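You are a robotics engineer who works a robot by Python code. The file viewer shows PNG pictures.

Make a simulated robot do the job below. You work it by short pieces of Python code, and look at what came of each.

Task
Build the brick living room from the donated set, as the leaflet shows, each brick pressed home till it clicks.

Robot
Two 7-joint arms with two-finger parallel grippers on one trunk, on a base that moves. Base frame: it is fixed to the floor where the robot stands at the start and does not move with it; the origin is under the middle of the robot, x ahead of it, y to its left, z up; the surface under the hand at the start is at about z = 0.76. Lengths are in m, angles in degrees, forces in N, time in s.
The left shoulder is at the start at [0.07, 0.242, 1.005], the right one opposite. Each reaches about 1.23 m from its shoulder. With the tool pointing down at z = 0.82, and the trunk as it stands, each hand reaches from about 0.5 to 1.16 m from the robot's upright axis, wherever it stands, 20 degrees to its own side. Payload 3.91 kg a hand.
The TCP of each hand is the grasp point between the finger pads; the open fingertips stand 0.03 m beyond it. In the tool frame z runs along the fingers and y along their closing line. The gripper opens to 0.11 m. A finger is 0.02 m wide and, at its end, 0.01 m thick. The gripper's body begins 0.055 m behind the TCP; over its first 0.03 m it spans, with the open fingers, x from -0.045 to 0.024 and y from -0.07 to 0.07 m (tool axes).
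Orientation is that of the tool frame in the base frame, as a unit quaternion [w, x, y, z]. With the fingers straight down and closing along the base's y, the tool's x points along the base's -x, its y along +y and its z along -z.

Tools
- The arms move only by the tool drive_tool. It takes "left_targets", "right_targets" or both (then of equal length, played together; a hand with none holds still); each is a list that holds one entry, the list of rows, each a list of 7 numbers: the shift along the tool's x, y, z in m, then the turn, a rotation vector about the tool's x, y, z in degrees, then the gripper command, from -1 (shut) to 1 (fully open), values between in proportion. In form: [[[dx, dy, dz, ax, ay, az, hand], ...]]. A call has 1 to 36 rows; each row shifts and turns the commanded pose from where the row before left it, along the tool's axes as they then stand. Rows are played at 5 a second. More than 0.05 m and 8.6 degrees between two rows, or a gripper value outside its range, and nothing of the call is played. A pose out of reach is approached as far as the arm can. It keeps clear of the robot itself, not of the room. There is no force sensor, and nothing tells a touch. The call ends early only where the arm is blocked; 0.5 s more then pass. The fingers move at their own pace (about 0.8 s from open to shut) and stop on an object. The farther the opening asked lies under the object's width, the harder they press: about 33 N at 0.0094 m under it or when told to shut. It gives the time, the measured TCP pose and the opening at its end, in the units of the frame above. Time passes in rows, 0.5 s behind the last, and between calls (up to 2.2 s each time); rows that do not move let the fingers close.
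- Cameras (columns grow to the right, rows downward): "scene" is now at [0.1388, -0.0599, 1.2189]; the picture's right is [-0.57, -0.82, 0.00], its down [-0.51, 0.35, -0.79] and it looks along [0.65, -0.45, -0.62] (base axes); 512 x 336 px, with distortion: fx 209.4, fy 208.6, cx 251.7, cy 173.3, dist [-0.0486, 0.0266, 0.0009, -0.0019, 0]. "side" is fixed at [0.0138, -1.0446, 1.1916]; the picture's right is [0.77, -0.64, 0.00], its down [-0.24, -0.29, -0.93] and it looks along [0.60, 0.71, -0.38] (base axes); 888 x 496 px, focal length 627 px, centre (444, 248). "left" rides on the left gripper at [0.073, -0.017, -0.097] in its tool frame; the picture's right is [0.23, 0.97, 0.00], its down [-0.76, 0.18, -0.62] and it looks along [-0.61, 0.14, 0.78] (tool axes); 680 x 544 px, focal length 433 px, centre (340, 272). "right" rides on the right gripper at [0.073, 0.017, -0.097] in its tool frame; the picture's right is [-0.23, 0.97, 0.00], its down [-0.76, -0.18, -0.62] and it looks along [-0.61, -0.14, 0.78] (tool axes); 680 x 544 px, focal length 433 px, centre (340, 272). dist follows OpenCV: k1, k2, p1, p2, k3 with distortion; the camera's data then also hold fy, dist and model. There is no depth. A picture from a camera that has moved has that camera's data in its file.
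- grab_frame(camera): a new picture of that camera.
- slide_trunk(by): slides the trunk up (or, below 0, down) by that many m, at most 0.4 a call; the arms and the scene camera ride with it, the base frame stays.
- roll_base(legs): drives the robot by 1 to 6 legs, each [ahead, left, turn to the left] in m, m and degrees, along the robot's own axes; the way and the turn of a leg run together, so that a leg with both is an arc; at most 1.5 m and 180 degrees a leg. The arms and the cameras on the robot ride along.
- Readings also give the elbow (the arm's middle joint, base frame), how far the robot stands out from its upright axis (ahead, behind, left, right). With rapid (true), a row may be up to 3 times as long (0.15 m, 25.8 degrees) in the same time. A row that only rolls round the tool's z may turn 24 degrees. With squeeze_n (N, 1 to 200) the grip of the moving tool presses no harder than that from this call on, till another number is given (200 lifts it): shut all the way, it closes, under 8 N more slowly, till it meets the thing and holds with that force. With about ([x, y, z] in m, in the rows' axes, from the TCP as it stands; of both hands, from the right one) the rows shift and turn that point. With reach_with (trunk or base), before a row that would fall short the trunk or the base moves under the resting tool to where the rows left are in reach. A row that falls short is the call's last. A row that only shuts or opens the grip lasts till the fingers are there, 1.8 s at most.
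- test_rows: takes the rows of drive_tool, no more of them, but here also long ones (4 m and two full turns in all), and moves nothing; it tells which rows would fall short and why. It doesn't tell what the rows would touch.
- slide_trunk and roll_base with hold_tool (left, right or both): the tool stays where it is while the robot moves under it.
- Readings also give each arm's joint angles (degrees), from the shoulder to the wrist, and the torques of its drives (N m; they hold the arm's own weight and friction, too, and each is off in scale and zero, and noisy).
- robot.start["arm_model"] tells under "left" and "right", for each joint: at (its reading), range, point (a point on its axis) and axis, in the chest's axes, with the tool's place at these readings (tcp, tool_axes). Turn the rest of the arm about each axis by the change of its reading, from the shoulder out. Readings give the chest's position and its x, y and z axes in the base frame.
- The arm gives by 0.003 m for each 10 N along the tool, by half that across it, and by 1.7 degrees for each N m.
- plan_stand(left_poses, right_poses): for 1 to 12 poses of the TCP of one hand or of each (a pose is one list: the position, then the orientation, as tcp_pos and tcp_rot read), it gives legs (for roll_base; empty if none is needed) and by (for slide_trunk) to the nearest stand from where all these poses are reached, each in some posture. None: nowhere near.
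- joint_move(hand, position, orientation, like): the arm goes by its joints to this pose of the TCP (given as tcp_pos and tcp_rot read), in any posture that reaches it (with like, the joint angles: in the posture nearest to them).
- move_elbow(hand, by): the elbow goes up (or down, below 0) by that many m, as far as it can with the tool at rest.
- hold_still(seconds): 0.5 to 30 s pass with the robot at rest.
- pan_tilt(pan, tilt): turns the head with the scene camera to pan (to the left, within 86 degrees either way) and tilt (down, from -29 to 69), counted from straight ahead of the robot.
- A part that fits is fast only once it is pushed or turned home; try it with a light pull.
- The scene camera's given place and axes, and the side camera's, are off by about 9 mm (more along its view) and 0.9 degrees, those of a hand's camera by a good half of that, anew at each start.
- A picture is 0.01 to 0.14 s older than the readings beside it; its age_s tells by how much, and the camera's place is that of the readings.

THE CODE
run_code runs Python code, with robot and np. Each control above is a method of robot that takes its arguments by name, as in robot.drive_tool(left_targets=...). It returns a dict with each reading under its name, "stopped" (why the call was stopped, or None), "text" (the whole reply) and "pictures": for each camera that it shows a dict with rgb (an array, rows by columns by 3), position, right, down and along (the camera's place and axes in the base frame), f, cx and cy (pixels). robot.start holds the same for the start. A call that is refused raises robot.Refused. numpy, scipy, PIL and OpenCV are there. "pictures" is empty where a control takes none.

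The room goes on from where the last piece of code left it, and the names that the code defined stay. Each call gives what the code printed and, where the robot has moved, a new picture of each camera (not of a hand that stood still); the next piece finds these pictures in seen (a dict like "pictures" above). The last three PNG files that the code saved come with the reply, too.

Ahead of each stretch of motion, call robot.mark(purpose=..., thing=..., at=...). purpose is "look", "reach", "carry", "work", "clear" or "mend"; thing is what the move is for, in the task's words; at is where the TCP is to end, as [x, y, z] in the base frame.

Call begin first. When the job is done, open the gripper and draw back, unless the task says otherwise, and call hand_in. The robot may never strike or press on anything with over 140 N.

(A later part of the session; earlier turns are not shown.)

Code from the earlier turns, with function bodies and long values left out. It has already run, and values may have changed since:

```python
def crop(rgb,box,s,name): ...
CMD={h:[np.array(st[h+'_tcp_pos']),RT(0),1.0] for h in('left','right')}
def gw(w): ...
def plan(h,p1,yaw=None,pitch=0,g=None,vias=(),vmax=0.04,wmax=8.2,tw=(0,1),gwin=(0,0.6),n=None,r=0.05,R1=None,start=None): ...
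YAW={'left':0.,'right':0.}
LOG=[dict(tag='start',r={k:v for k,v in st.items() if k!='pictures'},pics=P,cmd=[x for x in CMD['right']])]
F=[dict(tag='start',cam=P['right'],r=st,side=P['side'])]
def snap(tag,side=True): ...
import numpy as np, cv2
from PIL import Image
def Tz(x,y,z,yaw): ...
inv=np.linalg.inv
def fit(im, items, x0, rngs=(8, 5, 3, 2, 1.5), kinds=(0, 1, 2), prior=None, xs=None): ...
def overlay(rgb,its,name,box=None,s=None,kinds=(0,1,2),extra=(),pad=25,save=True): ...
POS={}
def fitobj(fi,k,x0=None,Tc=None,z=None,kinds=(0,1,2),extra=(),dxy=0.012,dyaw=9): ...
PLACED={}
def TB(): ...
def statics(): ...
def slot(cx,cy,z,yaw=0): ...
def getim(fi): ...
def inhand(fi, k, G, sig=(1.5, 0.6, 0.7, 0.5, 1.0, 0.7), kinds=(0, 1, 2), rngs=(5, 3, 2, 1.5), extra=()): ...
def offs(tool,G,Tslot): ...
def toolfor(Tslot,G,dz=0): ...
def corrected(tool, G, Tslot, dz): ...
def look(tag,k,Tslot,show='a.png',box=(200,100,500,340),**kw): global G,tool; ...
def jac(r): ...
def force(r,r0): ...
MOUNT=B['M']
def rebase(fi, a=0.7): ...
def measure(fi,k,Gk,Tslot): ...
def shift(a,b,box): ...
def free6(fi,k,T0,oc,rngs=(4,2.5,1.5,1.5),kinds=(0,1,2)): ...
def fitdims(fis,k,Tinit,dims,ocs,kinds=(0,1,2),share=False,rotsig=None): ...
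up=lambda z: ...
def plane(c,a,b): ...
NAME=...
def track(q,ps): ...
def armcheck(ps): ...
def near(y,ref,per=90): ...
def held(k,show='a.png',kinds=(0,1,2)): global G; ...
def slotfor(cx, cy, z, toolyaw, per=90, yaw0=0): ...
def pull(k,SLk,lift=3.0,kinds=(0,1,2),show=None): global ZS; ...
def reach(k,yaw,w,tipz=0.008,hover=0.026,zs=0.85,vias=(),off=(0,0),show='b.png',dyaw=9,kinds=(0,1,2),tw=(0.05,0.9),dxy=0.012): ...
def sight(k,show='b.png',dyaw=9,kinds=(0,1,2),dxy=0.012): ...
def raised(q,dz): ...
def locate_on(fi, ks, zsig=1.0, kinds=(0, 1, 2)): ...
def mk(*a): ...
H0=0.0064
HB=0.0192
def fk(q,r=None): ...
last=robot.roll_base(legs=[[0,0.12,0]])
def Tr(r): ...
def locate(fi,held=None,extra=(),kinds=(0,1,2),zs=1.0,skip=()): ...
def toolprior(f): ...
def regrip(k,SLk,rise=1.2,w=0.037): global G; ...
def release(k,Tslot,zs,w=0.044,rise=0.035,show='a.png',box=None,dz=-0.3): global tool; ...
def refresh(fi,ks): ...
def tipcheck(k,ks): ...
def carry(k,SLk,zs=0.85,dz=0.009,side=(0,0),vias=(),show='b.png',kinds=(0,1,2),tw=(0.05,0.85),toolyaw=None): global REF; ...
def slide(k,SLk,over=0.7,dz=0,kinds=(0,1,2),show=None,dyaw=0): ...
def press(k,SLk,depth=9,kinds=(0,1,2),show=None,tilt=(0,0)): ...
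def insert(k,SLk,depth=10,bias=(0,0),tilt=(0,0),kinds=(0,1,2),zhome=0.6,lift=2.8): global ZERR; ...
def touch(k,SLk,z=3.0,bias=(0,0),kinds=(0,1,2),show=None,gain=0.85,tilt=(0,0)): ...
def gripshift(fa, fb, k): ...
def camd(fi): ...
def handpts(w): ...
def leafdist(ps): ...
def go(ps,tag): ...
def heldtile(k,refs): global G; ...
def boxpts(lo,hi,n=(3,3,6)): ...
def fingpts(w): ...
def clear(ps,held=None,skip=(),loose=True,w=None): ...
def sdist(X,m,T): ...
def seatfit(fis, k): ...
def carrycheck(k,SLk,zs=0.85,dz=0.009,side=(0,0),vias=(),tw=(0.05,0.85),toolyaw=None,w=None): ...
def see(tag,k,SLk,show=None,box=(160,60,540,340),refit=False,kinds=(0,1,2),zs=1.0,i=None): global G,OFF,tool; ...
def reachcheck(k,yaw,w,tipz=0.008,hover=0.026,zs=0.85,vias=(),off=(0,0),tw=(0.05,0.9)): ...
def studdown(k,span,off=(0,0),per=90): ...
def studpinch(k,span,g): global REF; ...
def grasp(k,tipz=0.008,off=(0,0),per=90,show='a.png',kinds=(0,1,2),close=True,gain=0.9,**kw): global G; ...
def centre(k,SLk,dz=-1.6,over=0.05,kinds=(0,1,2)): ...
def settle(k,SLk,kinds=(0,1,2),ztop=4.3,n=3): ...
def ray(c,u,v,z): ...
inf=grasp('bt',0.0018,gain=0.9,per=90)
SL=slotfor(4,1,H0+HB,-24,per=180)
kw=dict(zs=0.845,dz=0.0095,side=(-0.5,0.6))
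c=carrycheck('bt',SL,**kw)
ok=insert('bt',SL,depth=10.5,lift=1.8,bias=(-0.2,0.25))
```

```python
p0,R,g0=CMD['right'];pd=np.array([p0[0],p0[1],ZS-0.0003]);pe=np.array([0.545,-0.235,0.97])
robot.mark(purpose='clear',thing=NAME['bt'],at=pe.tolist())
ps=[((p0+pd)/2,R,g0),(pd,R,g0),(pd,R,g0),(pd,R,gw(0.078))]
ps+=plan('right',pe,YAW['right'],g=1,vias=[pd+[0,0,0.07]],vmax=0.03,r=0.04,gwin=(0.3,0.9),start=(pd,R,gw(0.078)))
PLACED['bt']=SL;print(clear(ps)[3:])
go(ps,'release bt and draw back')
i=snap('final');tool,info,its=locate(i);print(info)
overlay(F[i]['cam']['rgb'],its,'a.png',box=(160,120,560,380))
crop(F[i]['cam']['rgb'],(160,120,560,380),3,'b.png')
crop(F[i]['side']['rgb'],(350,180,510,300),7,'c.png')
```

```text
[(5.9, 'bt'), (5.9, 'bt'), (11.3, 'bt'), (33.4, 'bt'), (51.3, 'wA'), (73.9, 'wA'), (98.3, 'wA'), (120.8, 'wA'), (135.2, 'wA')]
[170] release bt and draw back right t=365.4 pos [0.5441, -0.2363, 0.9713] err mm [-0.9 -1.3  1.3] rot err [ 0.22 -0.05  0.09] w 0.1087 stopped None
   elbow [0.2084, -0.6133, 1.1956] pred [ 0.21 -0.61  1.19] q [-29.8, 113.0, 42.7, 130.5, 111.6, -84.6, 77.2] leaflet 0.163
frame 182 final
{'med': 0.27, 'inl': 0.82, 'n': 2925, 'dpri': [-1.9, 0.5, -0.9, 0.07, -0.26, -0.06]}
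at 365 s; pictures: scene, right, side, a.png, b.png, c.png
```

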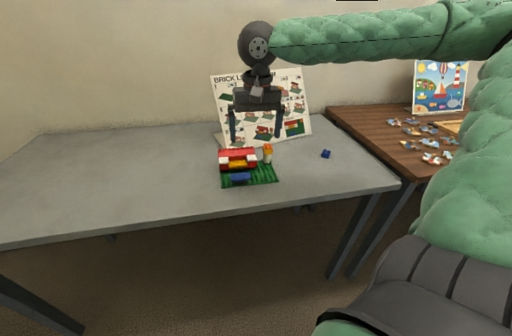

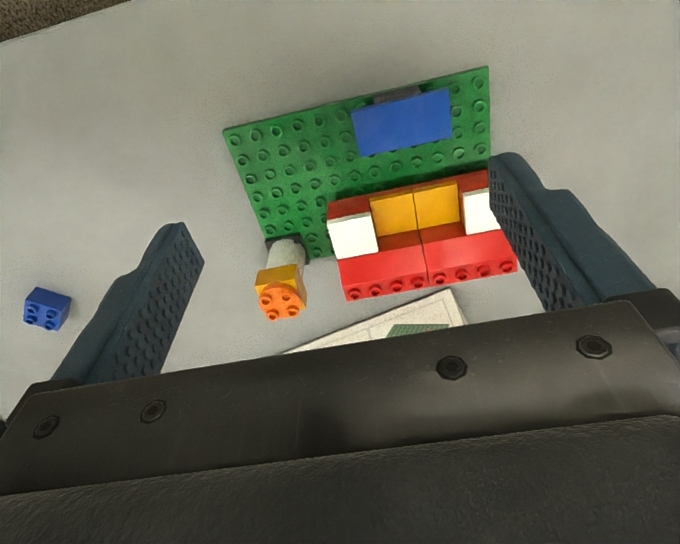

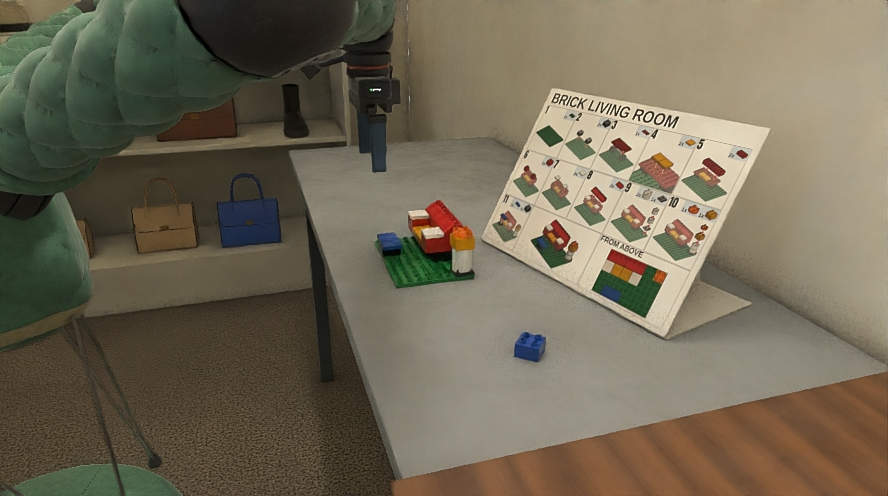

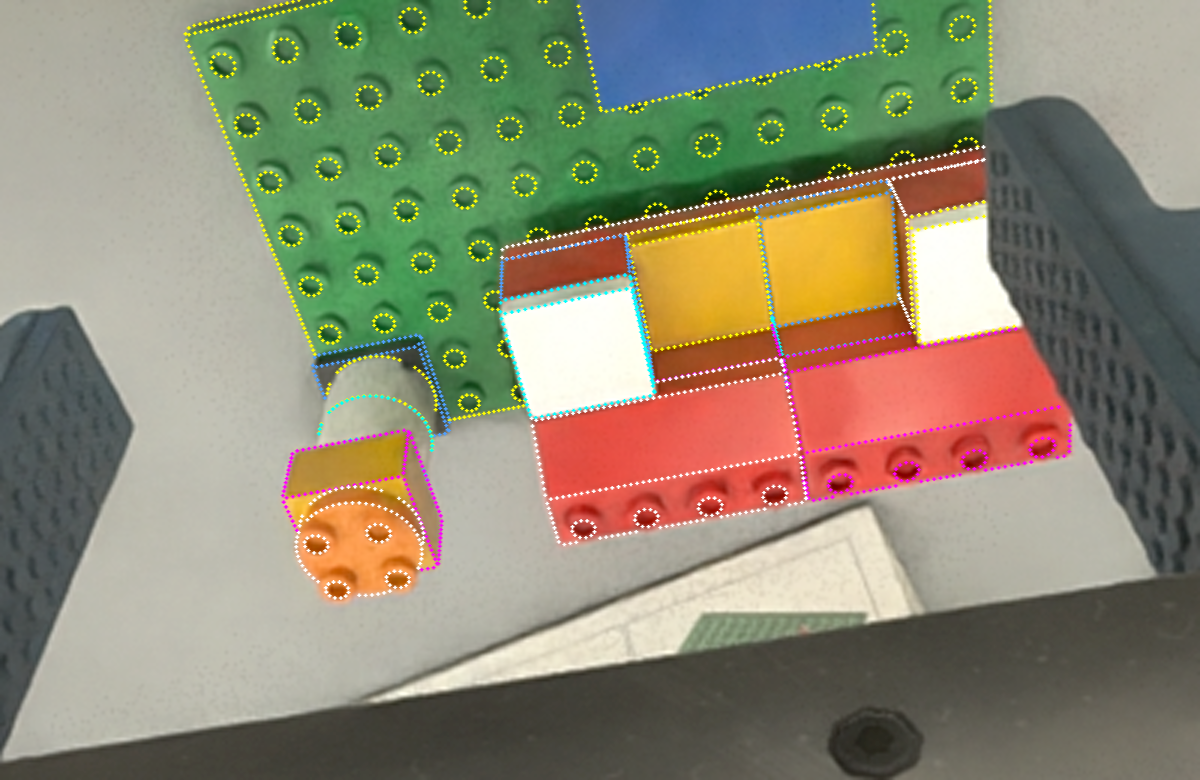

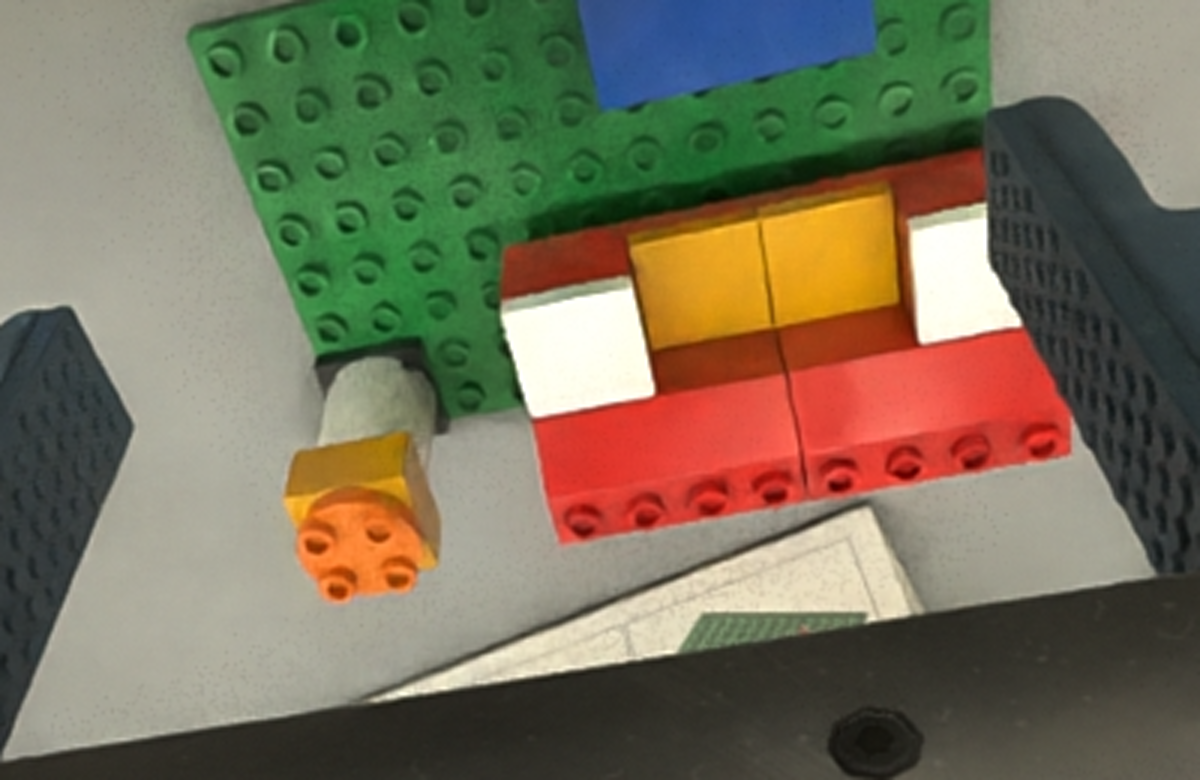

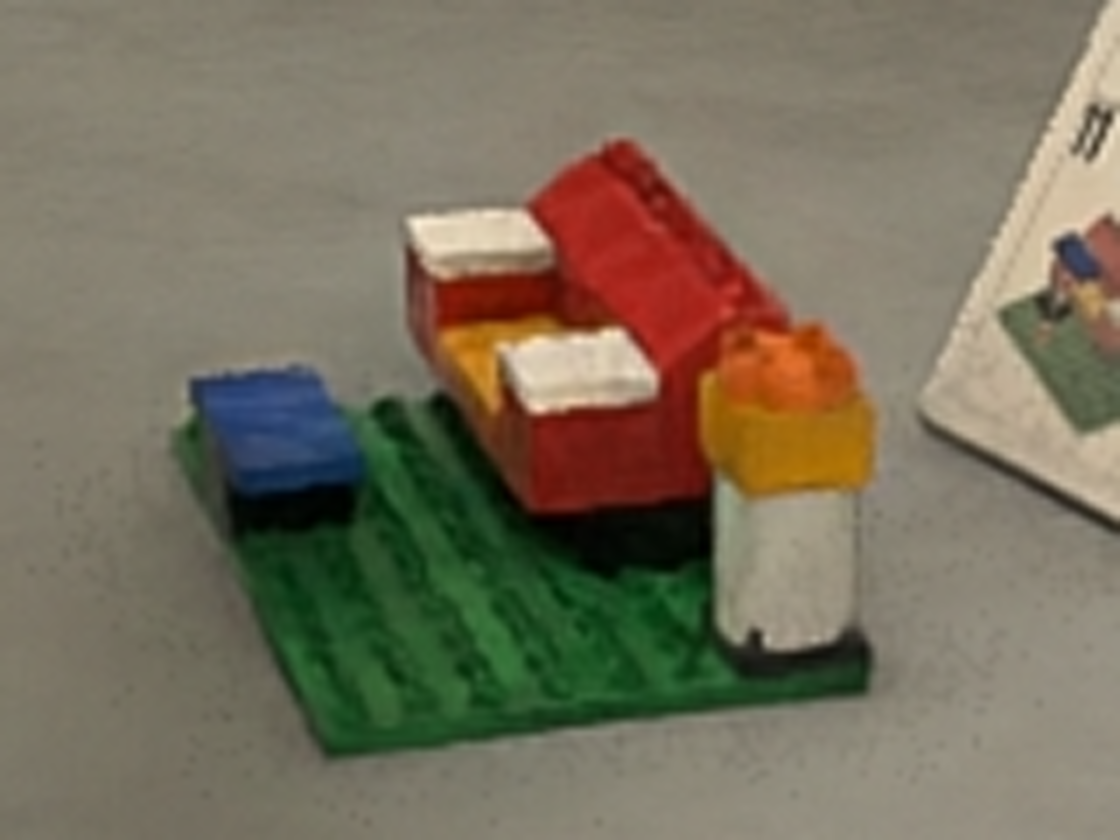

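```python
i=len(F)-1;t,_,its=locate(i)
for j,k in enumerate(PLACED):
    m,T,oc=its[1+j]
    try:
        x,inf=fit(getim(i),lambda v,_:[(m,inv(t@MOUNT)@TB()@PLACED[k]@Tz(v[0]*1e-3,v[1]*1e-3,v[2]*1e-3,v[3]),oc)],np.zeros(4),rngs=(2,1.5,1.5),prior=lambda v:(v/[0.3,0.3,6,1]).repeat(9),xs=[1]*4)
        print(k,np.round(x,2),inf)
    except Exception as e:print(k,'hidden')
print('spare',fitobj(i,'blue',dxy=0.006,dyaw=5)[:2])
s0=robot.start['pictures']['side']['rgb'];s1=F[i]['side']['rgb']
Image.fromarray(np.vstack([s0,s1])).save('a.png')
Image.fromarray(cv2.resize(((s0.astype(float)+s1)/2).astype(np.uint8),None,fx=1.6,fy=1.6,interpolation=cv2.INTER_CUBIC)).save('b.png')
print(last['right_gripper_width'],last['left_gripper_width'],last['left_tcp_pos'])
```

```text
kA hidden
kB hidden
plate [-0.    0.   -0.12 -0.08] {'med': 0.23, 'inl': 0.87, 'n': 159}
yL [ 0.01 -0.01  0.01 -0.04] {'med': 0.18, 'inl': 0.93, 'n': 120}
yR [ 0.01 -0.11 -0.29 -0.08] {'med': 0.21, 'inl': 0.8, 'n': 102}
r4L [ 0.01  0.   -0.4  -0.05] {'med': 0.77, 'inl': 0.32, 'n': 37}
r4R [-0.01 -0.   -0.39  0.03] {'med': 0.28, 'inl': 0.64, 'n': 28}
r2A [-0.04 -0.01  0.56  0.04] {'med': 0.49, 'inl': 0.74, 'n': 66}
r2B [-0.01 -0.    0.04 -0.09] {'med': 0.26, 'inl': 0.7, 'n': 109}
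wA [-0.   -0.    0.18  0.01] {'med': 0.33, 'inl': 0.75, 'n': 77}
wB [-0.01  0.04  0.03  0.  ] {'med': 0.23, 'inl': 1.0, 'n': 120}
sL [-0.05 -0.01 -0.03  0.04] {'med': 0.42, 'inl': 0.71, 'n': 214}
sR [-0.01  0.01 -0.35 -0.31] {'med': 0.29, 'inl': 0.83, 'n': 224}
kp [ 0.01  0.01  0.13 -0.  ] {'med': 0.32, 'inl': 0.82, 'n': 92}
oA [ 0.01  0.01  0.19 -0.  ] {'med': 0.18, 'inl': 0.73, 'n': 56}
oB [ 0.01 -0.01  0.49 -0.  ] {'med': 0.18, 'inl': 0.58, 'n': 33}
yb [ 0.02 -0.02  0.29 -0.1 ] {'med': 0.22, 'inl': 0.89, 'n': 119}
or [ 0.   -0.01  0.    0.  ] {'med': 0.31, 'inl': 0.81, 'n': 121}
kC [-0.    0.01  0.58 -0.02] {'med': 0.29, 'inl': 0.8, 'n': 64}
bt [-0.    0.03  0.15  0.04] {'med': 0.23, 'inl': 0.81, 'n': 163}
spare (array([  0.5374,  -0.5841, -64.879 ]), {'med': 0.21, 'inl': 0.92, 'n': 185})
0.1087 0.1101 [0.66, 0.3652, 1.0613]
at 365 s; pictures: a.png, b.png
```

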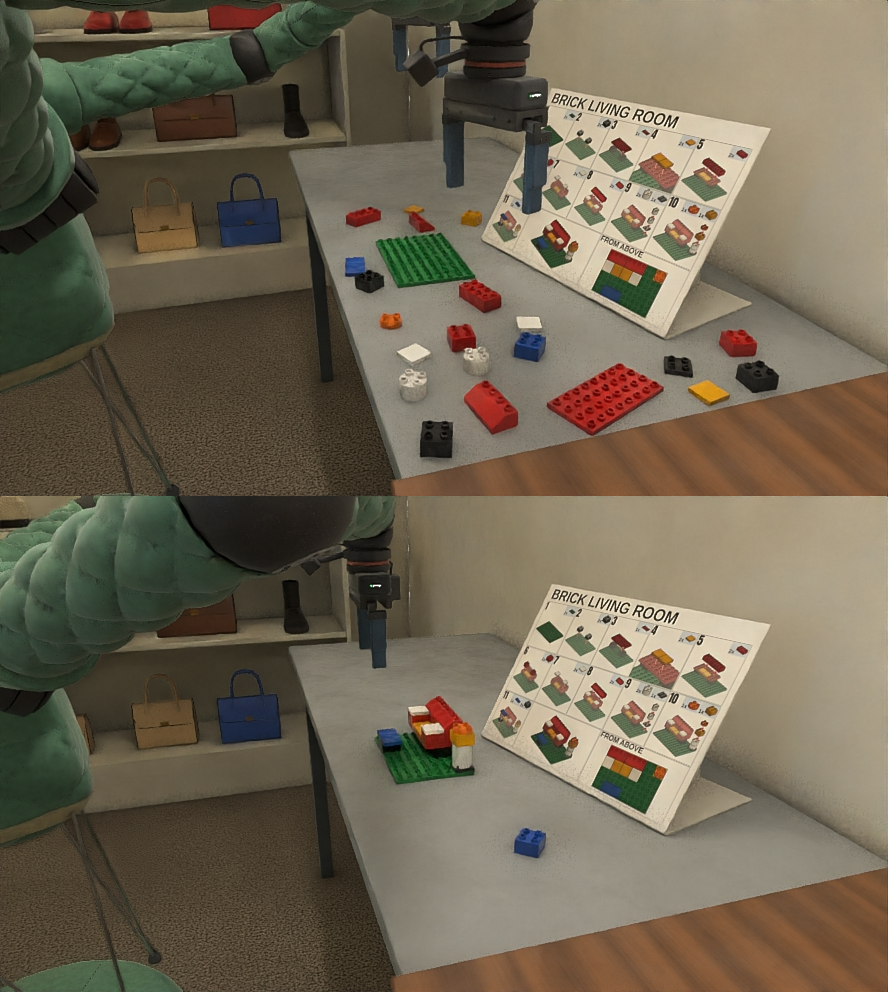

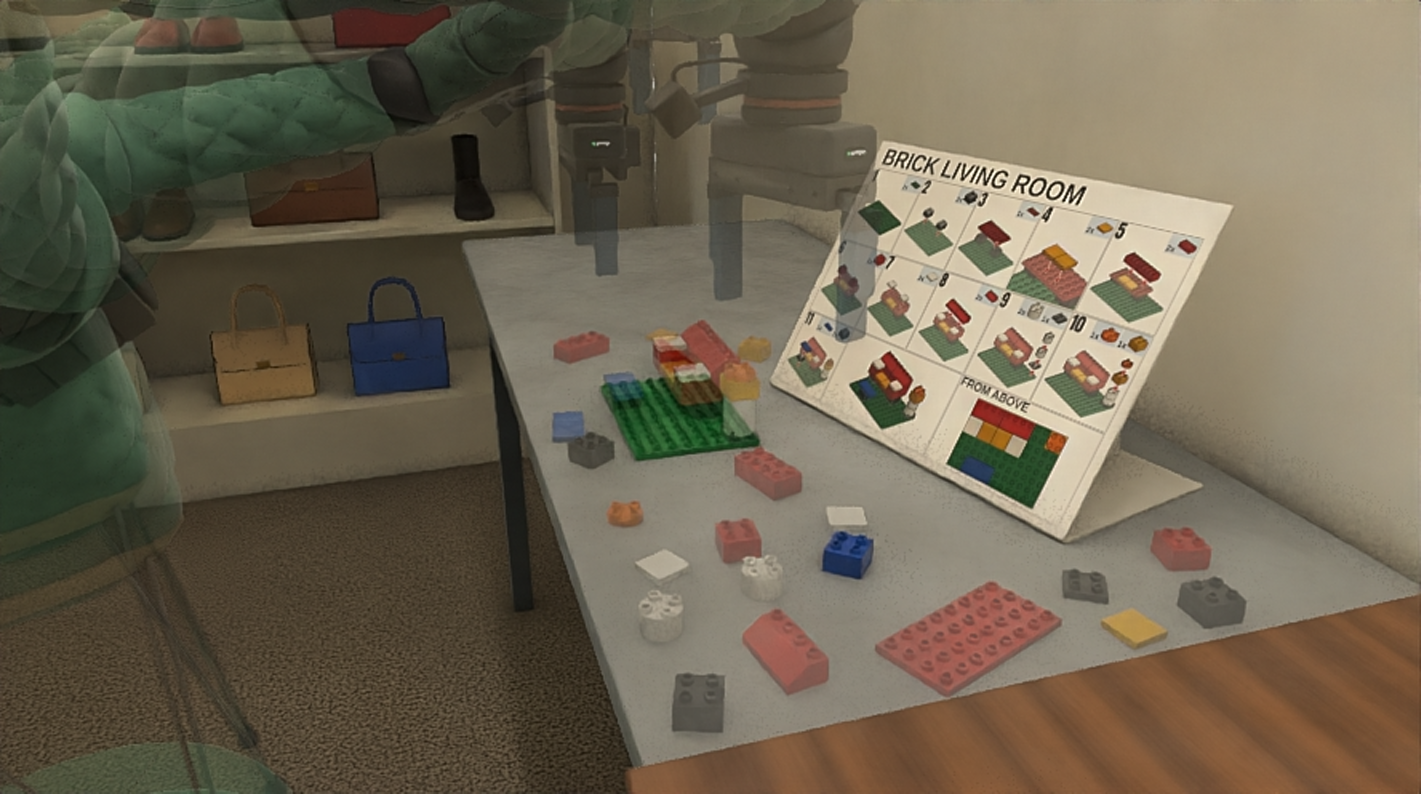

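```python
print([e['tag'] for e in LOG if 'pull' in e['tag']]);print([e['tag'] for e in LOG[:30]]);print(len(PLACED))
```

```text
['pull', 'pull kB', 'pull plate', 'pull yL', 'pull yR', 'pull r4L', 'pull r4R', 'pull r2A', 'pull r2B', 'pull wA', 'pull wB', 'pull sL', 'pull sR', 'pull kp', 'pull oA', 'pull oB', 'pull yb', 'pull or', 'pull kC', 'pull bt']
['start', 'leaflet1', 'plate', 'hover kA', 'hover kA', 'grasp kA', 'over slot', 'seat', 'press', 'press', 'ease', 'shift', 'seat', 'seat', 'slide', 'press', 'pull', 'release kA', 'hover kB', 'grasp kB', 'carry kB', 'touch kB', 'press kB', 'pull kB', 'release kB', 'hover plate', 'grasp plate', 'carry plate', 'touch plate', 'slide plate']
20
at 365 s; pictures: none, as the robot has not moved
```

Request:
hand_in()

```text
Handed in.
```

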